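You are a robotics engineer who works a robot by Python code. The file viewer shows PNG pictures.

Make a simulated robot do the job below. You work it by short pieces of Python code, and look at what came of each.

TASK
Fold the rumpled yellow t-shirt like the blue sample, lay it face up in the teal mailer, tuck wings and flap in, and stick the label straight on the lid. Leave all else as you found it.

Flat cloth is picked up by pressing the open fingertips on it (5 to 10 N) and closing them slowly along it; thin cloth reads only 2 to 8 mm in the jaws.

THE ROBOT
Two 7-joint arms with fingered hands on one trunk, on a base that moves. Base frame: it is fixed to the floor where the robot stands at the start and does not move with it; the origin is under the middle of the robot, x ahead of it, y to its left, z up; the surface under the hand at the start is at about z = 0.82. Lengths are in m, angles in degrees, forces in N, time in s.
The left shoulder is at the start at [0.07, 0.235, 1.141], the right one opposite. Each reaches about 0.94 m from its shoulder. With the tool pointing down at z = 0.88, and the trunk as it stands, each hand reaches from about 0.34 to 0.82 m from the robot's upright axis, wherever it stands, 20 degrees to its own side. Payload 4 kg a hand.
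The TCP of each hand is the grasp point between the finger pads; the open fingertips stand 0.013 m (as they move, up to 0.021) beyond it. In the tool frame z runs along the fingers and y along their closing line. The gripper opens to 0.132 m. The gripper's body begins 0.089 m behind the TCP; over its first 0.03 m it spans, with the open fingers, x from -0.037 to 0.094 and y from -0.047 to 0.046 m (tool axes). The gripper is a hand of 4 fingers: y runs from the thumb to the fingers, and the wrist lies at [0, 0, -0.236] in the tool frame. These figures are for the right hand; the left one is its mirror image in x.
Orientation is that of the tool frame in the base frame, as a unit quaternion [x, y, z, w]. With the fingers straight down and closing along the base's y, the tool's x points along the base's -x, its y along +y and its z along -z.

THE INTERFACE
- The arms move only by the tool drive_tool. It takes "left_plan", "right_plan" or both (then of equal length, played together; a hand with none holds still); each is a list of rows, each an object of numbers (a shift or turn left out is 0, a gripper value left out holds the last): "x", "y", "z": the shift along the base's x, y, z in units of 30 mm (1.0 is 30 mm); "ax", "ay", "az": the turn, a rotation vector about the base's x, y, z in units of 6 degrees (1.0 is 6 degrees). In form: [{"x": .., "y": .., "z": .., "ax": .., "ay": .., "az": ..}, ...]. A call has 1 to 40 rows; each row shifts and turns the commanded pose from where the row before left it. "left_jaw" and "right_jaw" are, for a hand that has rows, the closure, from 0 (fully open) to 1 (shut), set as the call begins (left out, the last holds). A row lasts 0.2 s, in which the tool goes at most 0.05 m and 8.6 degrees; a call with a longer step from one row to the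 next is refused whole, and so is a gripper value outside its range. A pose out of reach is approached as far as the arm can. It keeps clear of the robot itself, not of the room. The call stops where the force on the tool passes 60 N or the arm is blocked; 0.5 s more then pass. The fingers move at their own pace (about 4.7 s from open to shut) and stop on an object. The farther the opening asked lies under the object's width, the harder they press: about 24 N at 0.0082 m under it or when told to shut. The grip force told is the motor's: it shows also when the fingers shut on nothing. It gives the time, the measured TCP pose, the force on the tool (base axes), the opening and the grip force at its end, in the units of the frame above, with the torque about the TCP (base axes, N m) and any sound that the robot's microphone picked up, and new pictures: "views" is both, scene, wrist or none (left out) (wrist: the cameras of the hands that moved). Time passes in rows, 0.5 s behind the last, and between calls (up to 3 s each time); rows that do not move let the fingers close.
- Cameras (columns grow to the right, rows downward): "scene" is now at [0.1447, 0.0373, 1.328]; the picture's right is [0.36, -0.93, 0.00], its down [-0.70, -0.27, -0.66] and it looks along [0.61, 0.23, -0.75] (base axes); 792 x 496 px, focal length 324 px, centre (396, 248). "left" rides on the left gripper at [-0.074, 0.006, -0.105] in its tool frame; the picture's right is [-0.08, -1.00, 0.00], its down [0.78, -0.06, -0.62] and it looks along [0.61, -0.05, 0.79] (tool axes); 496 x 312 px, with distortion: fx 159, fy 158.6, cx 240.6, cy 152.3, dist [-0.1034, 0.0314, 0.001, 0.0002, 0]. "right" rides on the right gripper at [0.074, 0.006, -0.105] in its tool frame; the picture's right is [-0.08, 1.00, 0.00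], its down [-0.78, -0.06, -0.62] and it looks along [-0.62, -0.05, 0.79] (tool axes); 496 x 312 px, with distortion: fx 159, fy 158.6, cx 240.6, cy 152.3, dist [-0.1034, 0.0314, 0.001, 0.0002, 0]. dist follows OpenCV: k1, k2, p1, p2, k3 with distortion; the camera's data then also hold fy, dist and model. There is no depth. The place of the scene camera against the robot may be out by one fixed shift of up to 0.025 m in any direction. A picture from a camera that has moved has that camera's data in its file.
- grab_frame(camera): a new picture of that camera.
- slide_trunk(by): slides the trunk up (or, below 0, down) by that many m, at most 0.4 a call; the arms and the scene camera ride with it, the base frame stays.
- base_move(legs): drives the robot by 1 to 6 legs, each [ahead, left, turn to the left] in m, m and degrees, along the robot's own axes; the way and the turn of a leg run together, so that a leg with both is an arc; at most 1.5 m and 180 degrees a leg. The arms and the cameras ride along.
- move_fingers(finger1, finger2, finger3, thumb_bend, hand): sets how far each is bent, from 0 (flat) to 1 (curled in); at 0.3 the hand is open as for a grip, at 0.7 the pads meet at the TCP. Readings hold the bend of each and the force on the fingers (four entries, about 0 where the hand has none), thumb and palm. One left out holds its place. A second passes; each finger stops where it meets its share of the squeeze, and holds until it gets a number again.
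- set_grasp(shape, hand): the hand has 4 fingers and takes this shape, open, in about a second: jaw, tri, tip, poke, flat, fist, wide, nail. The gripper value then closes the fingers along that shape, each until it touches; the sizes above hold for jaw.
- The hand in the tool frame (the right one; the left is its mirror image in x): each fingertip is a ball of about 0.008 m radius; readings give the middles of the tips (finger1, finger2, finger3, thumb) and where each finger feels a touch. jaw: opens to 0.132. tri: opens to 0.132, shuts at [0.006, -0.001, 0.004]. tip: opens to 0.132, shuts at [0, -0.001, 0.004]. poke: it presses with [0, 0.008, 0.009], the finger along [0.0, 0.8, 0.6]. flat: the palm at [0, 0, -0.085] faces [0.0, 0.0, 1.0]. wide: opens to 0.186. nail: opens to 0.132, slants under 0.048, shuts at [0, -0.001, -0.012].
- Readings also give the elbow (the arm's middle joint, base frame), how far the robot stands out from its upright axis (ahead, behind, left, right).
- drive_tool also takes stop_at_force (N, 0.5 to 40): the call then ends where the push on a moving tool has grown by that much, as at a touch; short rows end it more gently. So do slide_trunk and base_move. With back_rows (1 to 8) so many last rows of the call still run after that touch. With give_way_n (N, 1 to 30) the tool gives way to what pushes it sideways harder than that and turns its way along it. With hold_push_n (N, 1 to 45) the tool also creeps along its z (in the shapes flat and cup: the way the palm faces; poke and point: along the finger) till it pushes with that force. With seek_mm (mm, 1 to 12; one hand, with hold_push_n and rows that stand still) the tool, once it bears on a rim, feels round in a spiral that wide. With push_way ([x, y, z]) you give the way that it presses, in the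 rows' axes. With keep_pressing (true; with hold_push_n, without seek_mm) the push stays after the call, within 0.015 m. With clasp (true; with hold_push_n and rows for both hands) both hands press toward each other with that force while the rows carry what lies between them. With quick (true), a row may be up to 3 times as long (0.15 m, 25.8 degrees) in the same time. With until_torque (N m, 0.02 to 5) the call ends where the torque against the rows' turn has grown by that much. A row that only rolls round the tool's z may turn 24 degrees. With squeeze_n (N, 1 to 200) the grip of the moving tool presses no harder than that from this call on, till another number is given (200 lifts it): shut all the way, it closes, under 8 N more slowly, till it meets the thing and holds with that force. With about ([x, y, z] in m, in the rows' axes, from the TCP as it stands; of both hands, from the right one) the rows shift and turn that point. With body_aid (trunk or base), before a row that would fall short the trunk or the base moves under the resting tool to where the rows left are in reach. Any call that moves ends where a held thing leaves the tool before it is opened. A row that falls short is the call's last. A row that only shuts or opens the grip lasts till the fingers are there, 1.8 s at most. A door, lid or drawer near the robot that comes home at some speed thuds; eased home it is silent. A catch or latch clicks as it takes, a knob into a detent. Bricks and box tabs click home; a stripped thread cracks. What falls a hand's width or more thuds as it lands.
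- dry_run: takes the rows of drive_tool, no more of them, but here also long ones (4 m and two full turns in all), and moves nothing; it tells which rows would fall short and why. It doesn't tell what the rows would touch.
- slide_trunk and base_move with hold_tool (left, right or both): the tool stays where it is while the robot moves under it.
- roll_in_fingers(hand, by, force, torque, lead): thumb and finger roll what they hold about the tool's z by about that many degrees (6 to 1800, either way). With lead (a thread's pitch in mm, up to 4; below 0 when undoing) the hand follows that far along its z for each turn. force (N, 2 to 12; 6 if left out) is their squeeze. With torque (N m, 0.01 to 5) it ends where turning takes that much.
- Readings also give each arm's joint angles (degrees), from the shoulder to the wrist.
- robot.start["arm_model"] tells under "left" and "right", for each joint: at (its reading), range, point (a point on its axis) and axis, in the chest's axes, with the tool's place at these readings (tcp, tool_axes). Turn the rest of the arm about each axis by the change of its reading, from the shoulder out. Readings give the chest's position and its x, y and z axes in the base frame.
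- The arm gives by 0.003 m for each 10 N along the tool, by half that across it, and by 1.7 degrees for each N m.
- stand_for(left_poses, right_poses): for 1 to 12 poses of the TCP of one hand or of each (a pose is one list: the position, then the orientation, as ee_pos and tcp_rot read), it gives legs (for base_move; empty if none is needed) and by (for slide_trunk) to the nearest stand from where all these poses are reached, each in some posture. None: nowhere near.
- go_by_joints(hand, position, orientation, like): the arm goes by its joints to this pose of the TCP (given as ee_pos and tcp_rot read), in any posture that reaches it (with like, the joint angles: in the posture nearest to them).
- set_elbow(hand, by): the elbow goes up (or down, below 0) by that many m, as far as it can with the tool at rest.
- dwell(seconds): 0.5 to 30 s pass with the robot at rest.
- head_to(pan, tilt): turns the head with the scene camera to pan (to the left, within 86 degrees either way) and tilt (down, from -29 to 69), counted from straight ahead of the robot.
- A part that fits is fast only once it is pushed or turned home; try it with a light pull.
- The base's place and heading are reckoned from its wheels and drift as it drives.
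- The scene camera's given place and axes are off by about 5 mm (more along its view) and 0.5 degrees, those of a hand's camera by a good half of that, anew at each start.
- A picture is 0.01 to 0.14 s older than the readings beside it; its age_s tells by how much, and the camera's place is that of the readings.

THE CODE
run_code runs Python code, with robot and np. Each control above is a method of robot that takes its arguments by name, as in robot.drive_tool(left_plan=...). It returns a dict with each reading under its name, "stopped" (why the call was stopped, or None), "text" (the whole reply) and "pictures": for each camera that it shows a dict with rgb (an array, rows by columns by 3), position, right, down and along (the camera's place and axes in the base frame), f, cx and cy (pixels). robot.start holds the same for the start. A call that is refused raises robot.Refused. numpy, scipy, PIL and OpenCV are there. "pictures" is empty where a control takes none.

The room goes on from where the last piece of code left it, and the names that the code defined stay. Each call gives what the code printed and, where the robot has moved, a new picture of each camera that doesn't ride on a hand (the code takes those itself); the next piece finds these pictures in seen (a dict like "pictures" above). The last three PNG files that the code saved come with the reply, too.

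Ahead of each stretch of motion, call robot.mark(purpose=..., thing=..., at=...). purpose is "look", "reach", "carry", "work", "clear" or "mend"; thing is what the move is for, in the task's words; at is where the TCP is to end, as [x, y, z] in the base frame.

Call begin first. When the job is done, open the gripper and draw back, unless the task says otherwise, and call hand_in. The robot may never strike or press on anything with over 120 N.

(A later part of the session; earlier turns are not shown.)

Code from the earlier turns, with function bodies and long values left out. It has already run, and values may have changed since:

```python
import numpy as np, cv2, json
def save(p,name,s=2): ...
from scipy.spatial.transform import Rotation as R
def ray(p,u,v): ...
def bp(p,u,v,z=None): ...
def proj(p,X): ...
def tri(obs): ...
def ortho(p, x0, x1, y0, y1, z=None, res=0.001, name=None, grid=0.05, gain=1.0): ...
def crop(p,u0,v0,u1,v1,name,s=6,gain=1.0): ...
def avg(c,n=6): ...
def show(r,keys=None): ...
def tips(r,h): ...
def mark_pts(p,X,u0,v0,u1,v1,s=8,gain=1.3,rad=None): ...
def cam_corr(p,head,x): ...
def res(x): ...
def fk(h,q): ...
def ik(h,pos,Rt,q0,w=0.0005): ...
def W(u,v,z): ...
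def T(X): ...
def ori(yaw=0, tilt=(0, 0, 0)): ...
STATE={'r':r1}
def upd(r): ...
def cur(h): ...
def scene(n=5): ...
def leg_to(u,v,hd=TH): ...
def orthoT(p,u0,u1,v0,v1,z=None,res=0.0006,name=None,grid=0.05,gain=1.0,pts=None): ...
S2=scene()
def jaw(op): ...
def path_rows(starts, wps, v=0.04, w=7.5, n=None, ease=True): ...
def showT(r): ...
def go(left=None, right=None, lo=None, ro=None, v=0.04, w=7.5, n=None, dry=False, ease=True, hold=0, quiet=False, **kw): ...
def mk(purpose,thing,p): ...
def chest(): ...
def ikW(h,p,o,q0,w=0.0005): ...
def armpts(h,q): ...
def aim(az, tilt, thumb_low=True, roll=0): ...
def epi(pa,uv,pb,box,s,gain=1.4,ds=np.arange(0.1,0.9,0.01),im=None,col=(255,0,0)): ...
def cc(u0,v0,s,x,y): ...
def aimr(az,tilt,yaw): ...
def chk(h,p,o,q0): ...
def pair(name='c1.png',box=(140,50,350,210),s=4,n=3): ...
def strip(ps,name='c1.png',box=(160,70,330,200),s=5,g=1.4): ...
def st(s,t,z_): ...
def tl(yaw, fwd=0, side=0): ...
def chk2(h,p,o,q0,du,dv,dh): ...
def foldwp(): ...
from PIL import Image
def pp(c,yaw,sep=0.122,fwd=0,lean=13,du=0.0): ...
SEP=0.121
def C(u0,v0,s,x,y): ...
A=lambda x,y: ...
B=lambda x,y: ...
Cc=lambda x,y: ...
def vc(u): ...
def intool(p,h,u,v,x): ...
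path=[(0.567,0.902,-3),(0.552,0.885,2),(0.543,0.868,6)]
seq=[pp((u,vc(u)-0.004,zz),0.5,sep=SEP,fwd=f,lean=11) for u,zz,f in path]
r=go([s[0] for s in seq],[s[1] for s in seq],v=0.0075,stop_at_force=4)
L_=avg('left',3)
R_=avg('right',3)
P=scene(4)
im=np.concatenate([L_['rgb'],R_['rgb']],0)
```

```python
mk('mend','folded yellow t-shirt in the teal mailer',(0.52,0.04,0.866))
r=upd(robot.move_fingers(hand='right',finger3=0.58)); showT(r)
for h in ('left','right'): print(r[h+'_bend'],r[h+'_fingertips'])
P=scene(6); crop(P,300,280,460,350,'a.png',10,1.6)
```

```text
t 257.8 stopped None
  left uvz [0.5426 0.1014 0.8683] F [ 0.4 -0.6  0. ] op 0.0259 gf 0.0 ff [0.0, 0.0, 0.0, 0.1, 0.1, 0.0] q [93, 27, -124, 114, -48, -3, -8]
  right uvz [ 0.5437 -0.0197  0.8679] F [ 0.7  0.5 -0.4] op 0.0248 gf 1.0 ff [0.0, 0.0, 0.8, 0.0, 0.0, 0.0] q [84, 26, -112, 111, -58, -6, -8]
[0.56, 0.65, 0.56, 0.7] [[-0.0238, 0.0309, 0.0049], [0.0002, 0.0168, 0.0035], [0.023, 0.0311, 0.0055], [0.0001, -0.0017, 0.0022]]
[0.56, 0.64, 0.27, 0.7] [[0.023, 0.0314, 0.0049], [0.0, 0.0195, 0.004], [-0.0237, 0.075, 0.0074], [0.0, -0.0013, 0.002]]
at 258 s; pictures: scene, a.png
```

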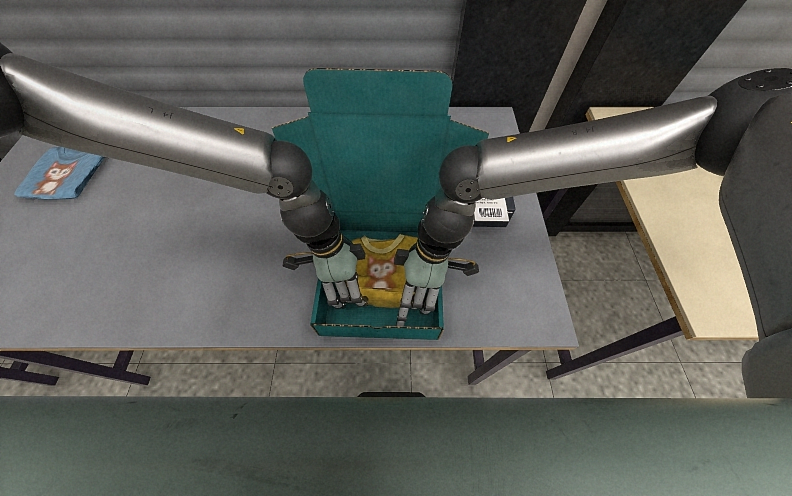

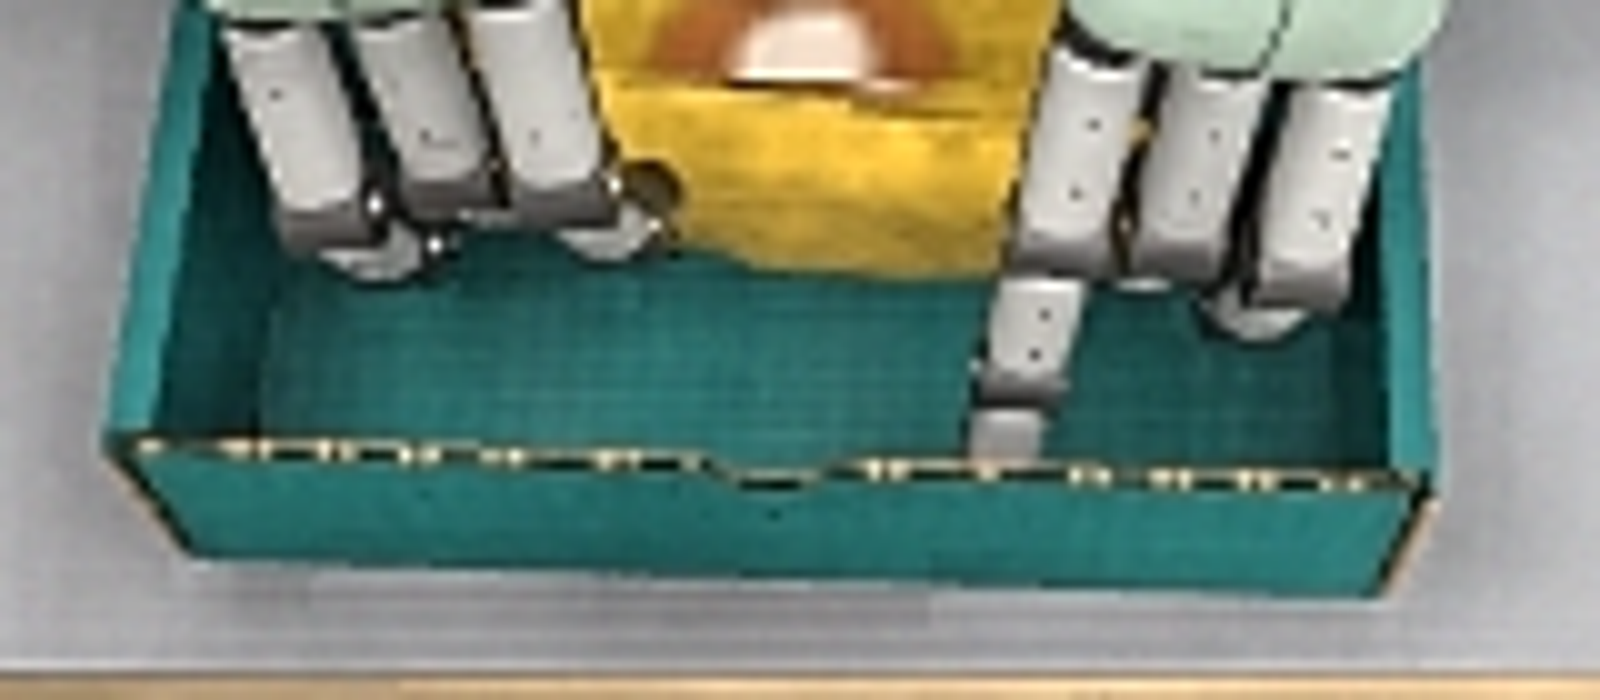

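```python
r=go(None,[((0.550,-0.0197,0.872),None)],n=2,quiet=True)
r=upd(robot.move_fingers(hand='right',finger3=0.58)); showT(r)
for h in ('left','right'): print(r[h+'_bend'],r[h+'_fingertips'])
P=scene(6); crop(P,300,280,460,350,'a.png',10,1.6)
A=lambda x,y:C(300,280,10,x,y)
for nm,xy in (('FLb',(188,556)),('FRb',(1390,600)),('edge',(800,675))): print(nm,T(bp(P,*A(*xy),0.82)).round(4))
```

```text
t 259.7 stopped None
  left uvz [0.5426 0.1014 0.8683] F [ 0.5 -0.5  0.1] op 0.0259 gf 0.0 ff [0.0, 0.1, 0.0, 0.0, 0.0, 0.0] q [93, 27, -124, 114, -48, -3, -8]
  right uvz [ 0.5501 -0.0196  0.8721] F [-0.1  0.5 -0.5] op 0.0248 gf 0.1 ff [0.0, 0.0, 0.0, 0.0, 0.1, 0.1] q [85, 26, -112, 110, -59, -5, -8]
[0.56, 0.65, 0.56, 0.7] [[-0.0238, 0.0309, 0.0049], [0.0002, 0.0168, 0.0035], [0.023, 0.0311, 0.0055], [0.0001, -0.0017, 0.0022]]
[0.56, 0.64, 0.3, 0.7] [[0.023, 0.0314, 0.0049], [0.0, 0.0195, 0.004], [-0.0231, 0.0722, 0.0089], [0.0, -0.0013, 0.002]]
FLb [0.454  0.1714 0.82  ]
FRb [ 0.45   -0.0805  0.82  ]
edge [0.4321 0.042  0.82  ]
at 260 s; pictures: scene, a.png
```

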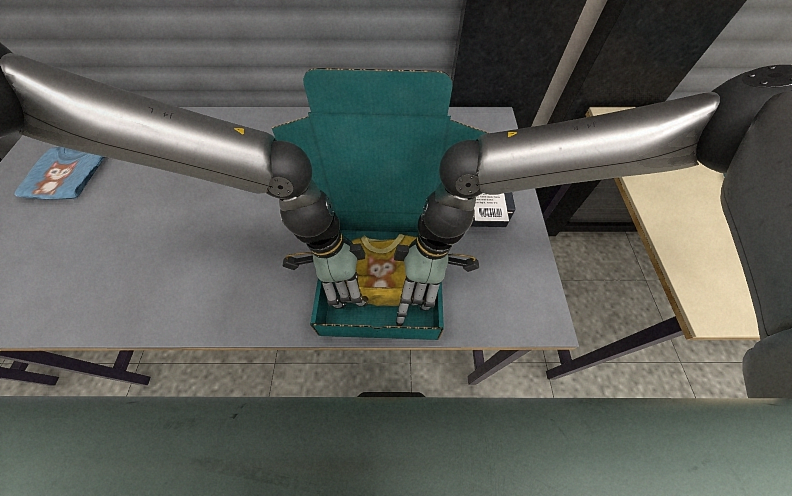

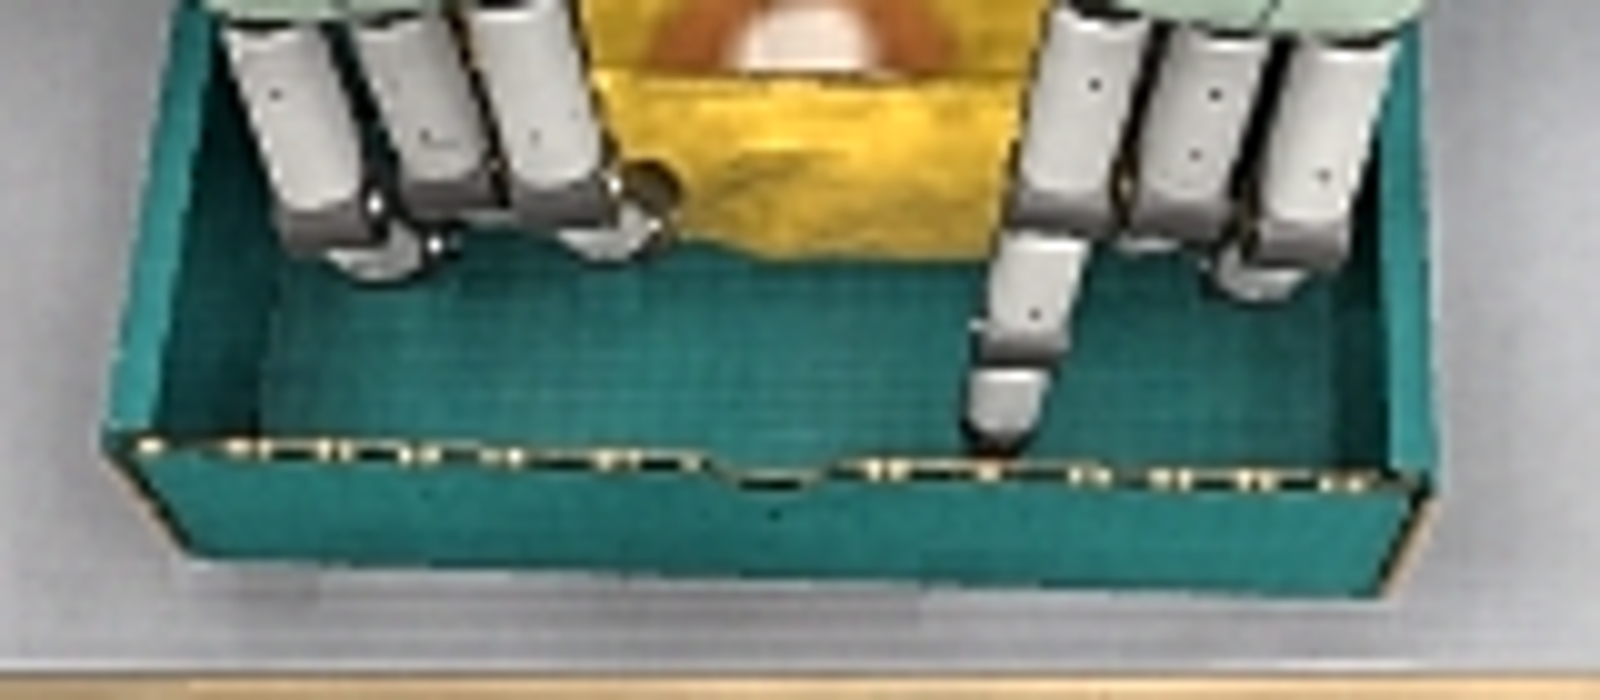

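```python
r=upd(robot.move_fingers(hand='right',finger3=0.6)); print(r['right_bend'],r['right_finger forces'])
if r['right_bend'][2]<0.5:
    r=upd(robot.dwell(seconds=1.0)); print(r['right_bend'],r['right_finger forces'])
print(r['text'])
```

```text
[0.56, 0.64, 0.32, 0.7] [0.0, 0.0, 0.1, 0.0, 0.0, 0.0]
[0.56, 0.64, 0.4, 0.7] [0.0, 0.0, 0.1, 0.0, 0.0, 0.1]
time_s: 262.0
left_ee_pos: [0.5279, 0.1612, 0.8683]
left_tcp_rot: [0.748, -0.655, 0.039, 0.103]
left_wrist_force: [0.6, -0.4, 0.2]
left_mean force: [0.68, -0.42, 0.17]
left_wrist_torque: [0.0, 0.08, -0.01]
left_opening: 0.0259
left_grasp_force: 0.0
left_shape: fingers
left_bend: [0.56, 0.65, 0.56, 0.7]
left_finger forces: [0.1, 0.1, 0.0, 0.0, 0.1, 0.0]
left_fingertips: [[-0.0238, 0.0309, 0.0049], [0.0002, 0.0168, 0.0035], [0.023, 0.0311, 0.0055], [0.0001, -0.0017, 0.0022]]
left_joint angles: [93.1, 27.3, -124.1, 113.8, -48.2, -3.0, -7.7]
left_elbow: [0.4881, 0.4558, 1.326]
right_ee_pos: [0.5489, 0.0418, 0.8722]
right_tcp_rot: [0.74, -0.664, -0.103, -0.025]
right_wrist_force: [-0.1, 0.5, -0.3]
right_mean force: [-0.17, 0.53, -0.39]
right_wrist_torque: [0.01, -0.01, 0.02]
right_opening: 0.0248
right_grasp_force: 0.1
right_shape: fingers
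right_bend: [0.56, 0.64, 0.4, 0.7]
right_finger forces: [0.0, 0.0, 0.1, 0.0, 0.0, 0.1]
right_fingertips: [[0.023, 0.0314, 0.0049], [0.0, 0.0195, 0.004], [-0.0231, 0.0549, 0.0135], [0.0, -0.0013, 0.002]]
right_joint angles: [85.1, 26.5, -112.0, 110.4, -58.6, -5.4, -8.4]
right_elbow: [0.5781, -0.275, 1.2869]
trunk travel left (down, up): [-0.803, 0.137]
robot x, y, heading: [0.1441, 0.0394, 7.0]
stands out: [0.49, 0.29, 0.45, 0.44]
chest position: [0.1498, 0.0404, 1.3261]
chest axes: [[0.9926, 0.1215, -0.0037], [-0.1215, 0.9926, -0.0001], [0.0036, 0.0005, 1.0]]
head pan, tilt: [0.0, 59.9]
at 262 s; pictures: scene
```

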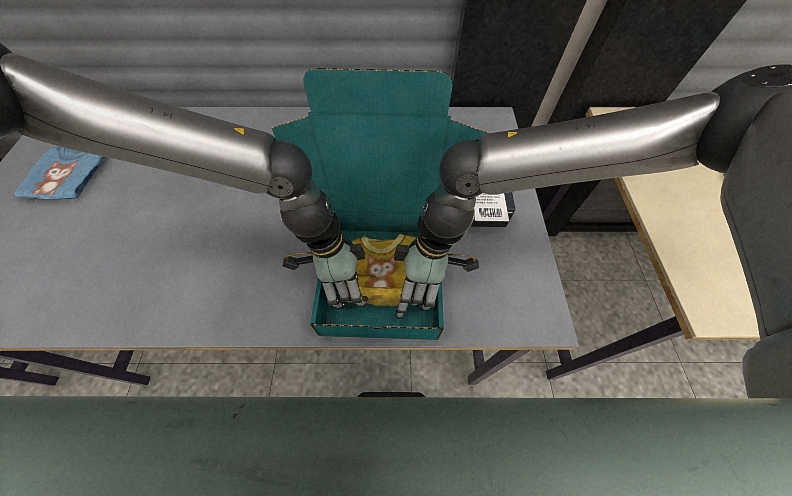

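```python
mk('carry','folded yellow t-shirt into the teal mailer',(0.521,0.042,0.866))
s=pp((0.538,0.042,0.869),0,sep=SEP,fwd=6,lean=11)
r=go([s[0]],[s[1]],n=6,quiet=True); print(r['right_bend'],r['right_finger forces'])
if r['right_bend'][2]>0.47:
    s=pp((0.522,0.042,0.866),-0.5,sep=SEP,fwd=7,lean=11)
    r=go([s[0]],[s[1]],n=6); print(r['right_bend'],r['right_finger forces'])
L_=avg('left',3);R_=avg('right',3);P=scene(4)
im=np.concatenate([L_['rgb'],R_['rgb']],0)
Image.fromarray(np.clip(im*1.5,0,255).astype(np.uint8)).resize((992,1248),Image.LANCZOS).save('c.png')
crop(P,280,180,480,360,'a.png',5,1.4)
```

```text
[0.56, 0.64, 0.59, 0.7] [0.0, 0.1, 0.0, 0.0, 0.1, 0.0]
t 266.0 stopped None
  left uvz [0.5223 0.1031 0.8665] F [ 0.7 -1.1  0.1] op 0.0257 gf 0.0 ff [0.0, 0.0, 0.1, 0.0, 0.1, 0.0] q [93, 28, -124, 116, -49, -3, -8]
  right uvz [ 0.5216 -0.0183  0.8659] F [ 0.3  0.9 -0.3] op 0.0248 gf 0.0 ff [0.1, 0.0, 0.0, 0.0, 0.1, 0.1] q [85, 27, -113, 114, -57, -7, -5]
  >> left joints allow a turn about the tool's z of: [170.0, -190.0]
  >> right joints allow a turn about the tool's z of: [180.0, -180.0]
[0.56, 0.64, 0.6, 0.7] [0.1, 0.0, 0.0, 0.0, 0.1, 0.1]
at 267 s; pictures: scene, c.png, a.png
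```

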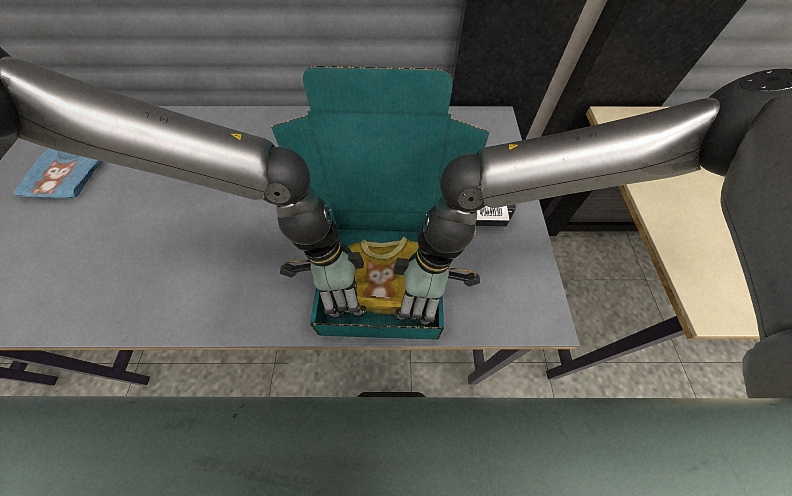

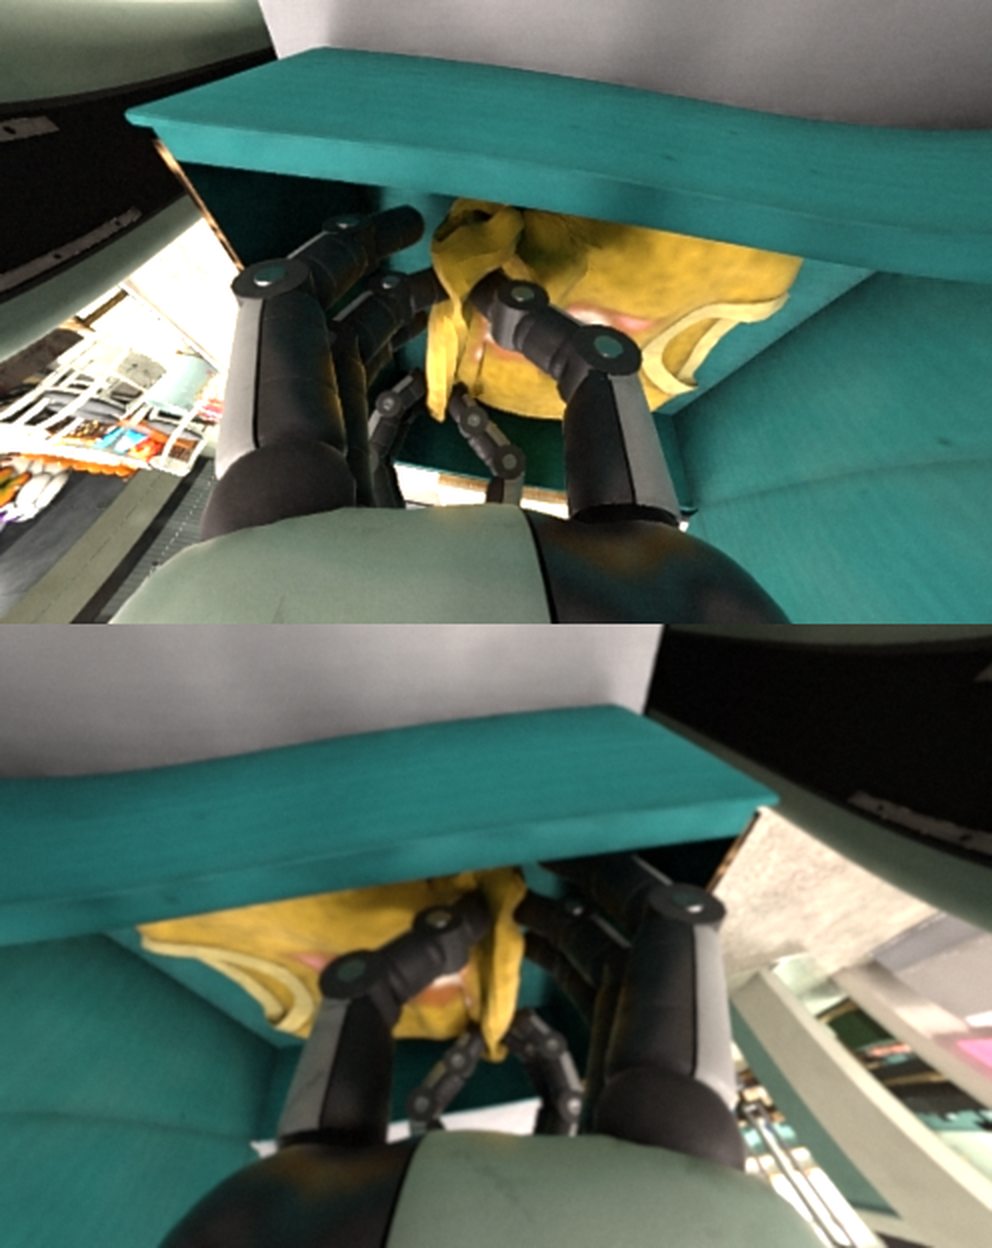

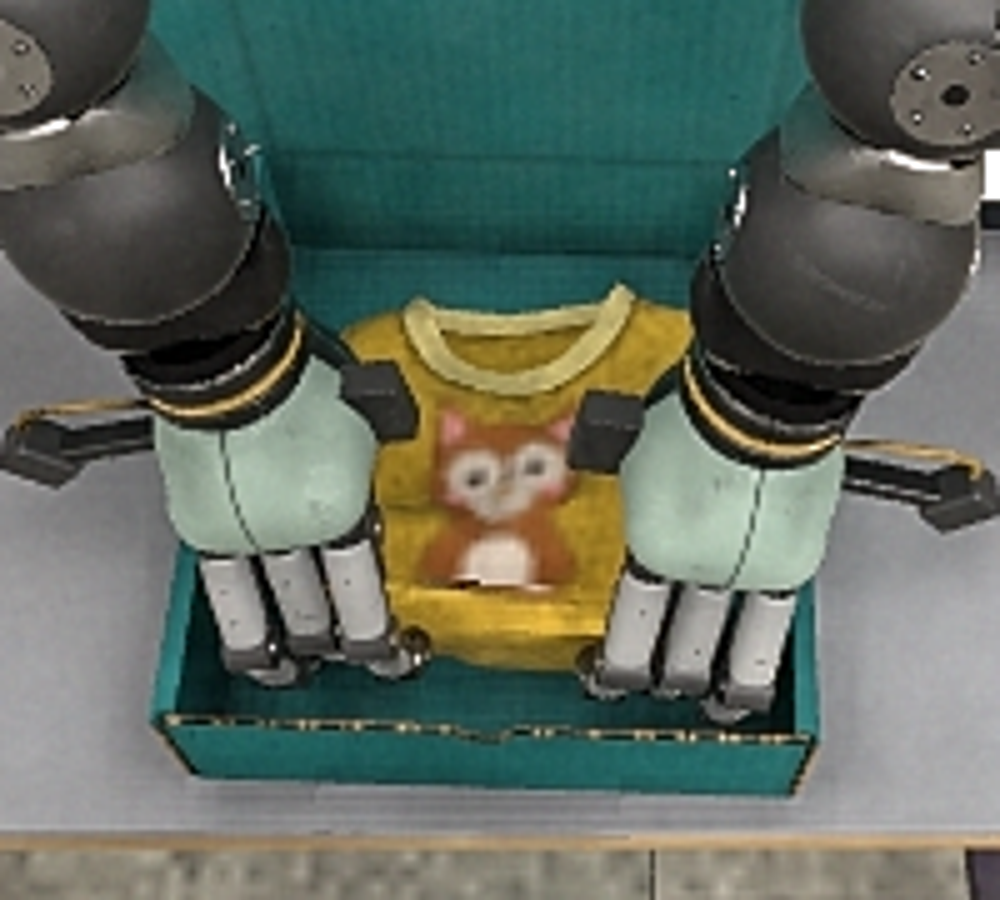

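```python
A=lambda x,y:C(280,180,5,x,y)
for nm,xy,zz in (('collarL',(420,298),0.835),('collarR',(620,285),0.835),('shL',(345,328),0.835),('near floor',(520,668),0.828),('crease top',(510,592),0.875),('crease top',(510,592),0.865),('backwall floor',(500,253),0.823),('neck front',(515,393),0.838),('chin',(505,525),0.838)):
    print(nm,T(bp(P,*A(*xy),zz)).round(3))
orthoT(P,0.43,0.76,-0.1,0.2,z=0.836,res=0.0004,name='a.png',gain=1.4)
orthoT(S2,0.75,1.08,0.79,1.09,z=0.836,res=0.0004,name='b.png',gain=1.2)
crop(L_,190,80,330,220,'c.png',7,1.7)
```

```text
collarL [0.681 0.091 0.835]
collarR [ 0.69  -0.005  0.835]
shL [0.663 0.125 0.835]
near floor [0.501 0.036 0.828]
crease top [0.517 0.04  0.875]
crease top [0.521 0.04  0.865]
backwall floor [0.715 0.054 0.823]
neck front [0.629 0.043 0.838]
chin [0.563 0.045 0.838]
at 267 s; pictures: a.png, b.png, c.png
```

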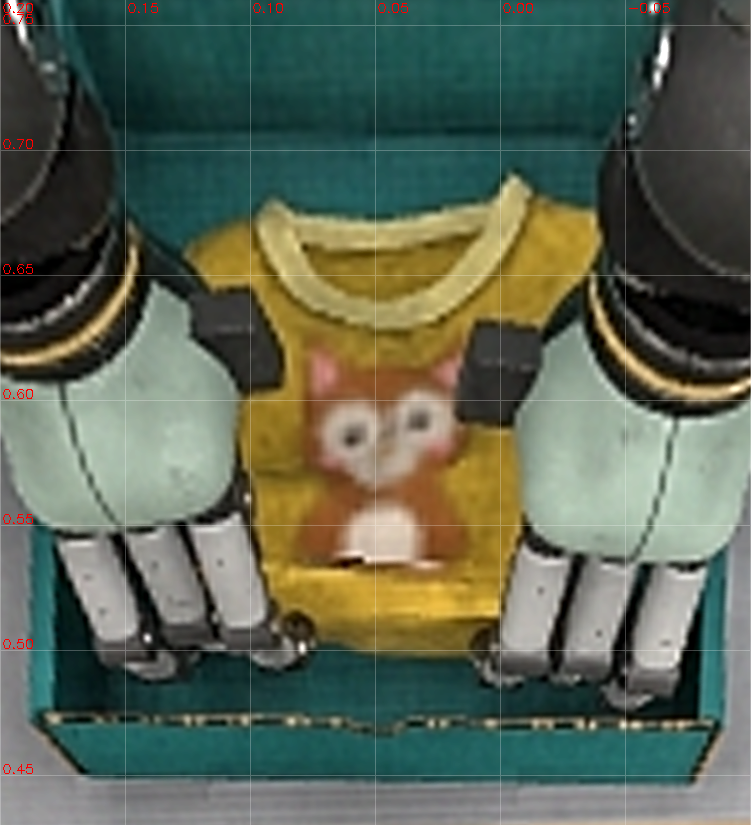

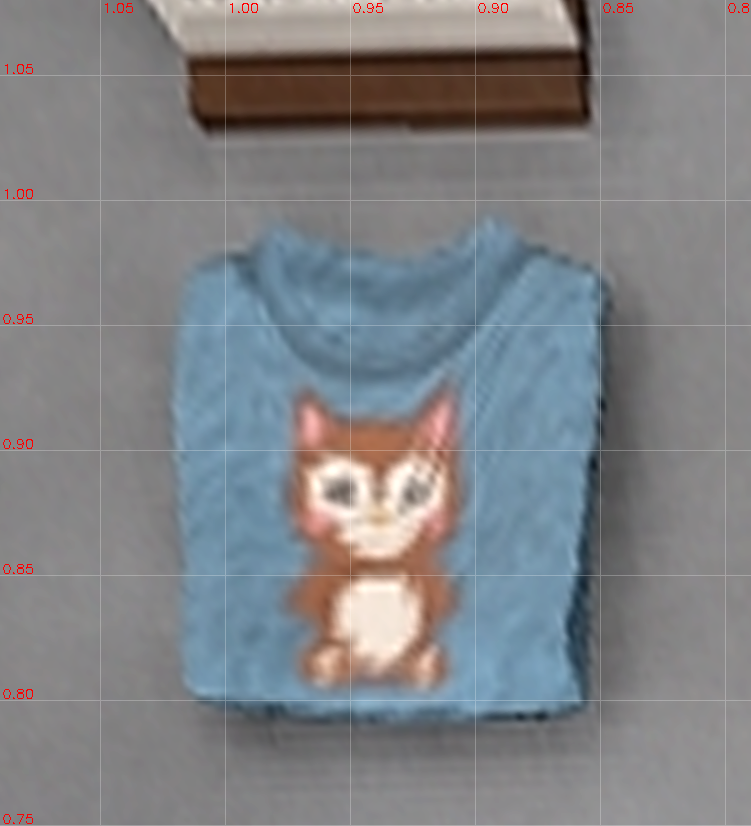

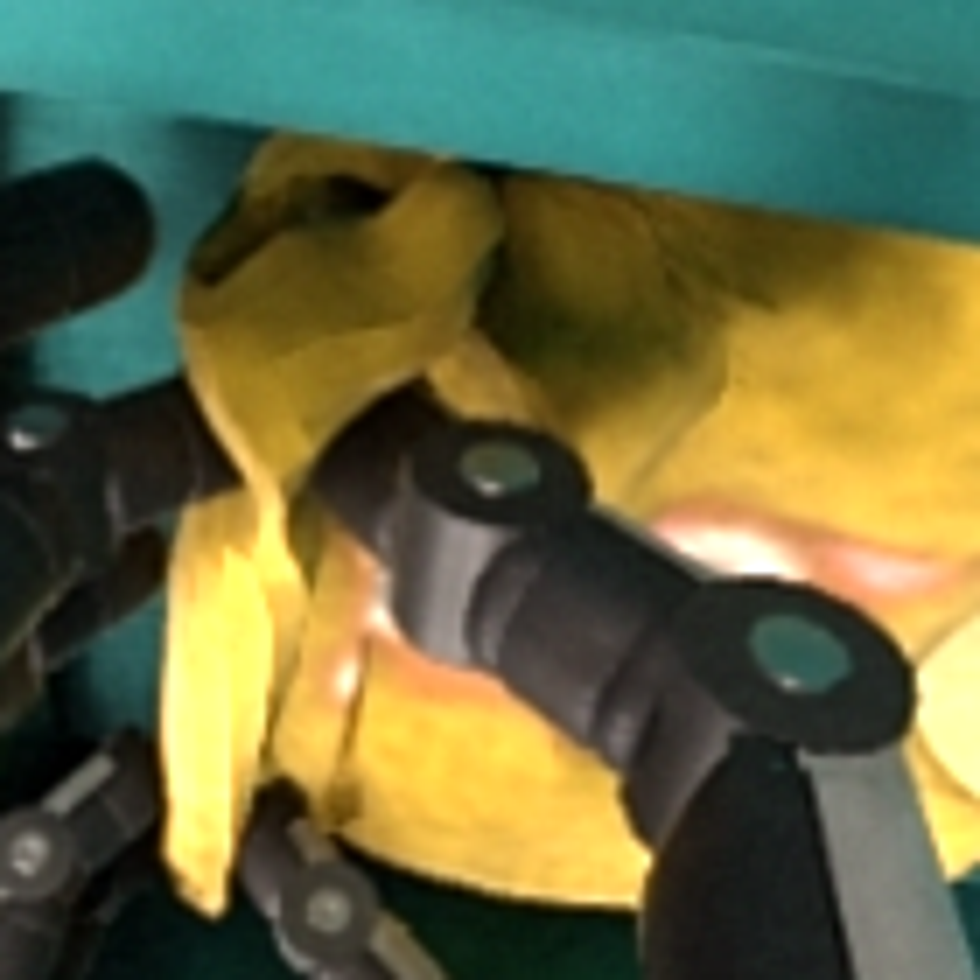

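```python
mk('clear','folded yellow t-shirt in the teal mailer',(0.505,0.042,0.95))
r=upd(robot.move_fingers(hand='left',finger2=0.55,finger3=0.56,finger1=0.56,thumb_bend=0.66))
r=upd(robot.move_fingers(hand='right',finger2=0.55,finger3=0.56,finger1=0.56,thumb_bend=0.66)); showT(r)
for h in ('left','right'): print(r[h+'_bend'],r[h+'_fingertips'])
L_=avg('left',3);R_=avg('right',3);P=scene(4)
im=np.concatenate([L_['rgb'][60:240,130:380],R_['rgb'][60:240,100:350]],1)
Image.fromarray(np.clip(im*1.6,0,255).astype(np.uint8)).resize((2000,720),Image.LANCZOS).save('c.png')
crop(P,300,220,460,350,'a.png',7,1.4)
```

```text
t 268.4 stopped None
  left uvz [0.5223 0.1033 0.8664] F [ 0.6 -0.4  0.2] op 0.0378 gf 0.0 ff [0.1, 0.0, 0.0, 0.0, 0.0, 0.0] q [93, 28, -124, 116, -49, -3, -8]
  right uvz [ 0.5216 -0.0184  0.8658] F [-0.2  0.2 -0.1] op 0.0367 gf 0.0 ff [0.0, 0.1, 0.0, 0.1, 0.0, 0.0] q [85, 27, -113, 114, -58, -7, -5]
[0.56, 0.55, 0.56, 0.66] [[-0.0238, 0.0309, 0.0049], [0.0, 0.0323, 0.0049], [0.023, 0.0311, 0.0055], [-0.0007, -0.0162, 0.0028]]
[0.56, 0.55, 0.56, 0.66] [[0.023, 0.0314, 0.0049], [-0.0002, 0.0315, 0.0044], [-0.0233, 0.0307, 0.0058], [0.0002, -0.0149, 0.0031]]
at 269 s; pictures: scene, c.png, a.png
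```

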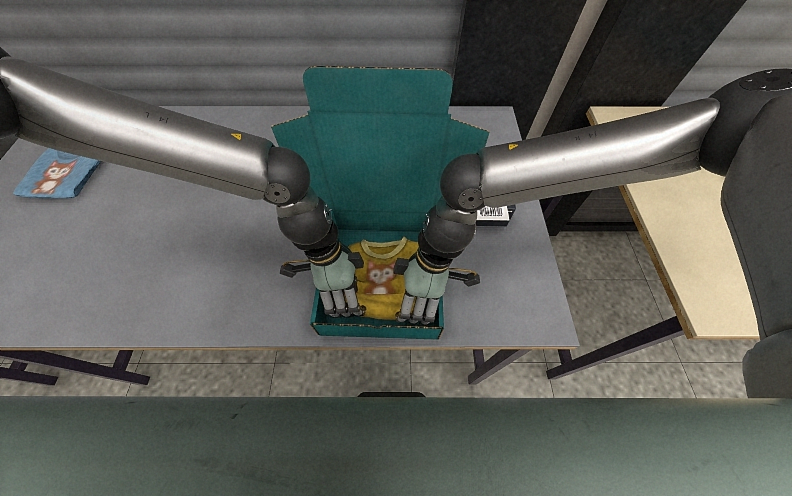

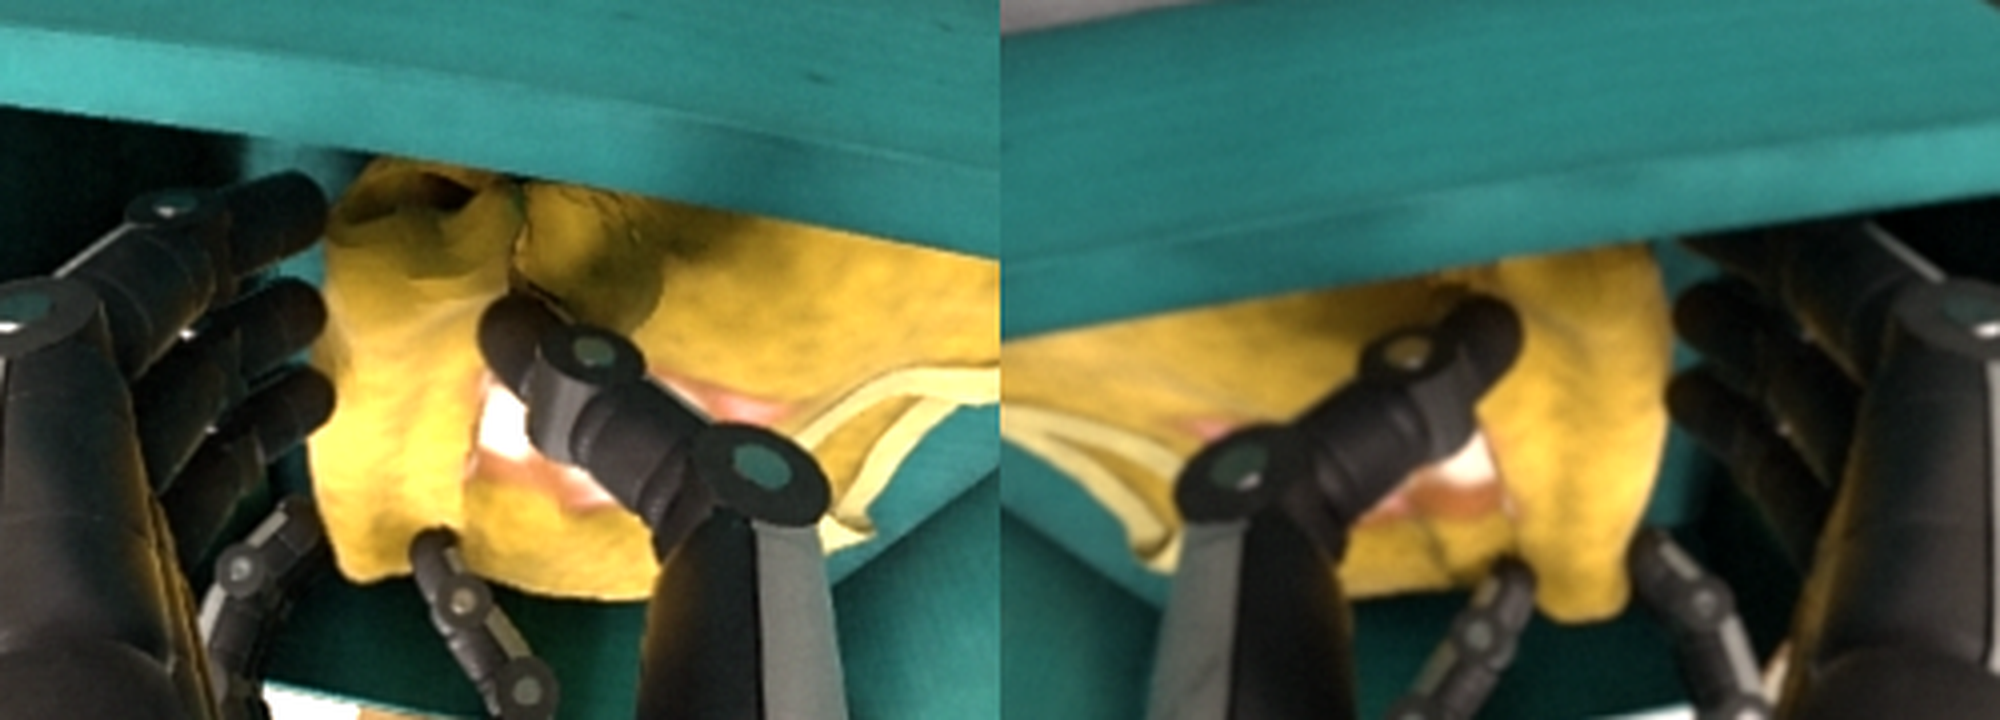

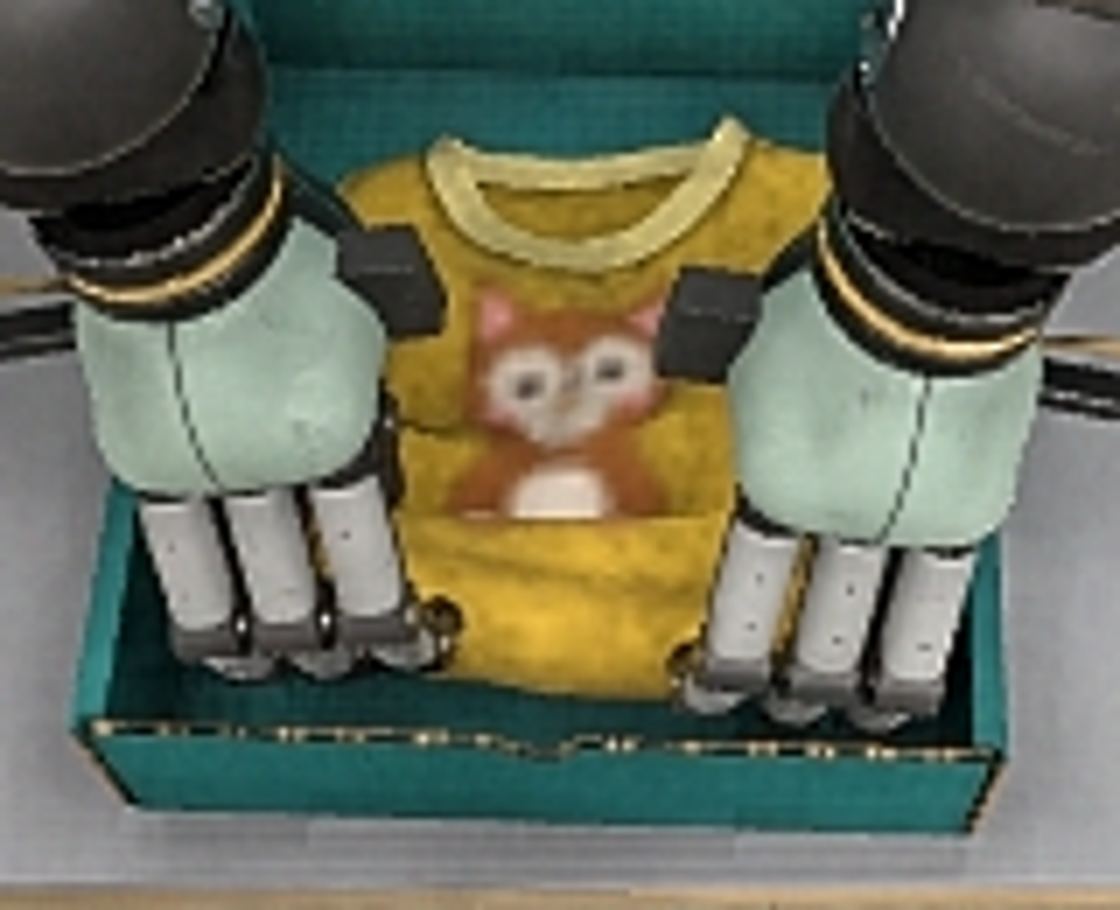

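```python
P=scene(8); L_=avg('left',6); R_=avg('right',6)
A=lambda x,y:C(300,220,7,x,y)
for zz in (0.835,0.845,0.855,0.865):
    print(zz,'scene',T(bp(P,*A(560,518),zz)).round(3),'L',T(bp(L_,*C(130,60,4,478,440),zz)).round(3),'R',T(bp(R_,*C(100,60,4,495,460),zz)).round(3))
for zz in (0.828,0.835,0.845):
    print(zz,'near: scene',T(bp(P,*A(560,692),zz)).round(3),'L',T(bp(L_,*C(130,60,4,310,460),zz)).round(3),'R',T(bp(R_,*C(100,60,4,660,440),zz)).round(3))
crop(L_,190,90,330,220,'a.png',8,1.8); crop(R_,170,105,290,225,'b.png',8,1.9)
```

```text
0.835 scene [0.542 0.046 0.835] L [0.534 0.026 0.835] R [0.548 0.067 0.835]
0.845 scene [0.538 0.046 0.845] L [0.533 0.04  0.845] R [0.546 0.052 0.845]
0.855 scene [0.534 0.045 0.855] L [0.533 0.054 0.855] R [0.544 0.037 0.855]
0.865 scene [0.531 0.045 0.865] L [0.533 0.068 0.865] R [0.543 0.022 0.865]
0.828 near: scene [0.489 0.044 0.828] L [ 0.471 -0.015  0.828] R [0.489 0.082 0.828]
0.835 near: scene [0.487 0.044 0.835] L [ 0.474 -0.003  0.835] R [0.491 0.071 0.835]
0.845 near: scene [0.484 0.043 0.845] L [0.479 0.013 0.845] R [0.494 0.056 0.845]
at 269 s; pictures: a.png, b.png
```

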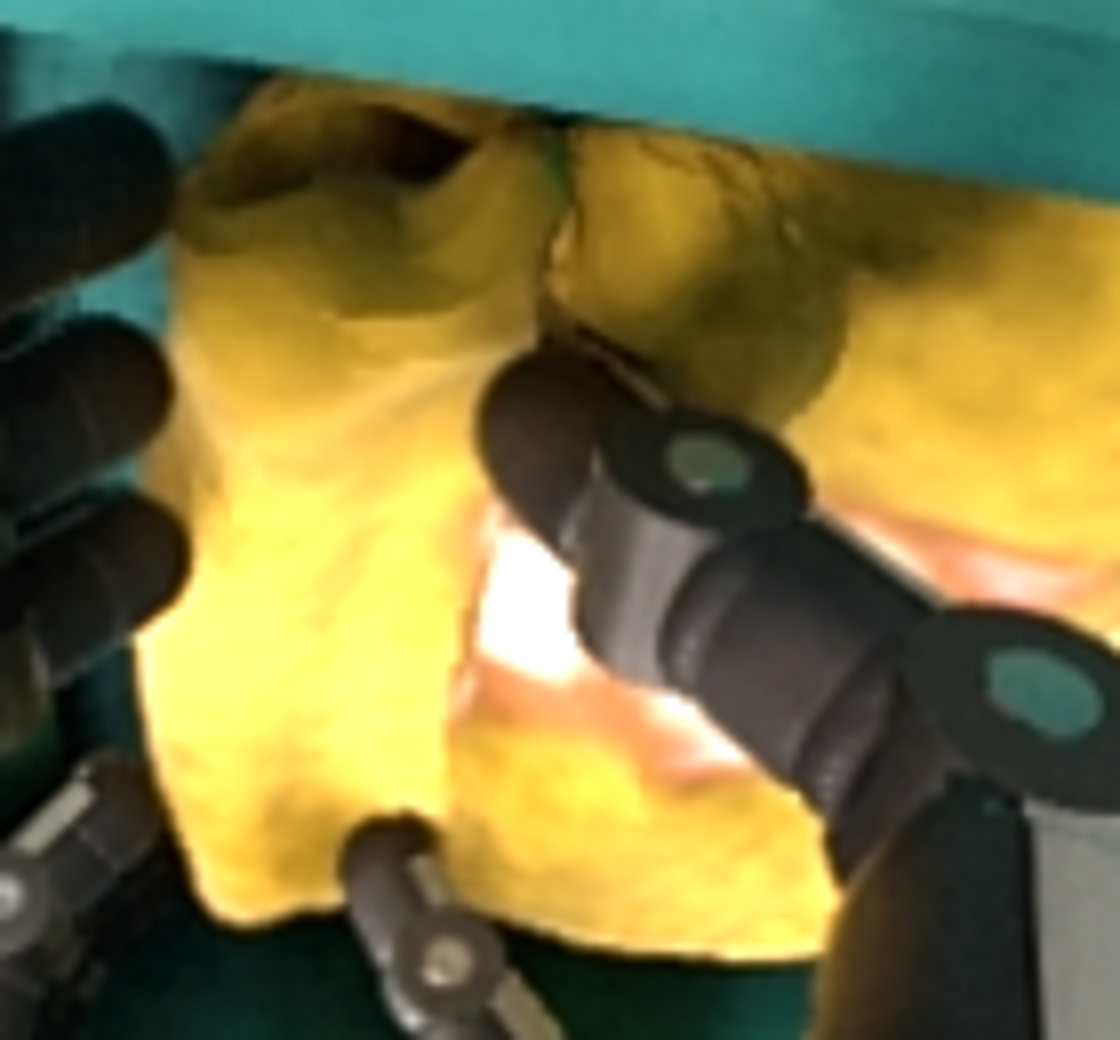

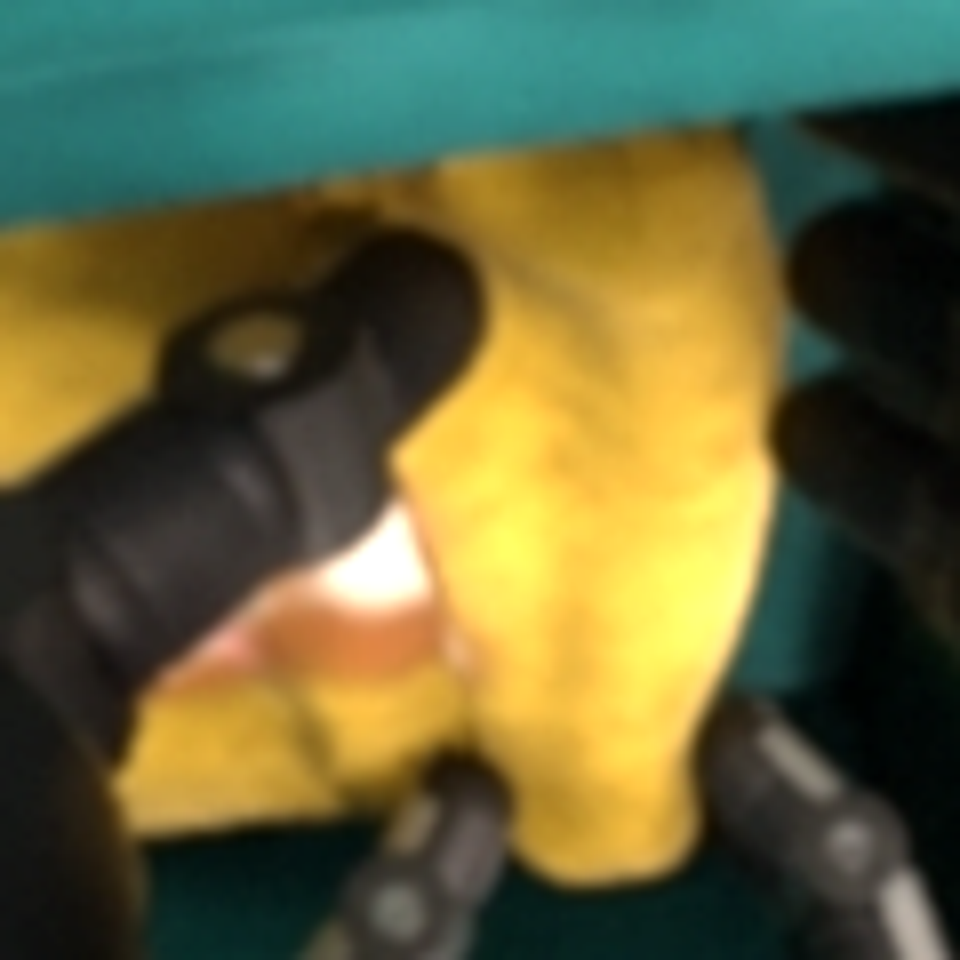

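```python
mk('work','smooth the folded yellow t-shirt',(0.573,0.044,0.845))
seq=[pp((0.530,0.043,0.879),-0.5,sep=0.118,fwd=9,lean=11.5),pp((0.566,0.044,0.877),-0.5,sep=0.113,fwd=14,lean=12),pp((0.575,0.044,0.862),-0.5,sep=0.112,fwd=15,lean=12)]
d=go([s[0] for s in seq],[s[1] for s in seq],v=0.012,dry=True)
if 'short' not in d['text']:
    r=go([s[0] for s in seq],[s[1] for s in seq],v=0.012,quiet=True)
    s=pp((0.575,0.044,0.844),-0.5,sep=0.112,fwd=15,lean=12)
    r=go([s[0]],[(s[1][0]+np.array([0,0,0.002]),s[1][1])],n=5,stop_at_force=3.5)
    L_=avg('left',3);R_=avg('right',3);P=scene(4)
    im=np.concatenate([L_['rgb'][60:240,100:350],R_['rgb'][60:240,130:380]],1)
    Image.fromarray(np.clip(im*1.6,0,255).astype(np.uint8)).resize((2000,720),Image.LANCZOS).save('c.png')
    crop(P,300,220,460,350,'a.png',7,1.4)
```

```text
9 rows: every row is in reach
left fingertips at the last pose, as now bent (base frame): [[0.526, 0.182, 0.86], [0.529, 0.159, 0.865], [0.533, 0.137, 0.87], [0.575, 0.165, 0.855]]
right fingertips at the last pose, as now bent (base frame): [[0.542, 0.027, 0.86], [0.54, 0.05, 0.865], [0.54, 0.073, 0.869], [0.586, 0.054, 0.855]]
t 272.2 stopped stopped in row 5 (right hand): the force on the tool changed by as much as was asked; the commanded pose now lies on the row's line, as far along as the tool got
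  left uvz [0.5757 0.1002 0.8512] F [ 1.  -0.2  1.5] op 0.0375 gf 0.1 ff [0.1, 0.1, 0.0, 0.1, 0.0, 0.0] q [90, 24, -123, 98, -50, 13, -16]
  right uvz [ 0.5747 -0.0116  0.8526] F [-0.  -0.2  2.8] op 0.0367 gf 0.1 ff [0.1, 0.1, 0.0, 0.1, 0.0, 0.0] q [83, 23, -112, 96, -58, 8, -15]
  >> left joints allow a turn about the tool's z of: [160.0, -200.0]
  >> right joints allow a turn about the tool's z of: [190.0, -170.0]
  >> stopped in row 5 (right hand): the force on the tool changed by as much as was asked; the commanded pose now lies on the row's line, as far along as the tool got
at 272 s; pictures: scene, c.png, a.png
```

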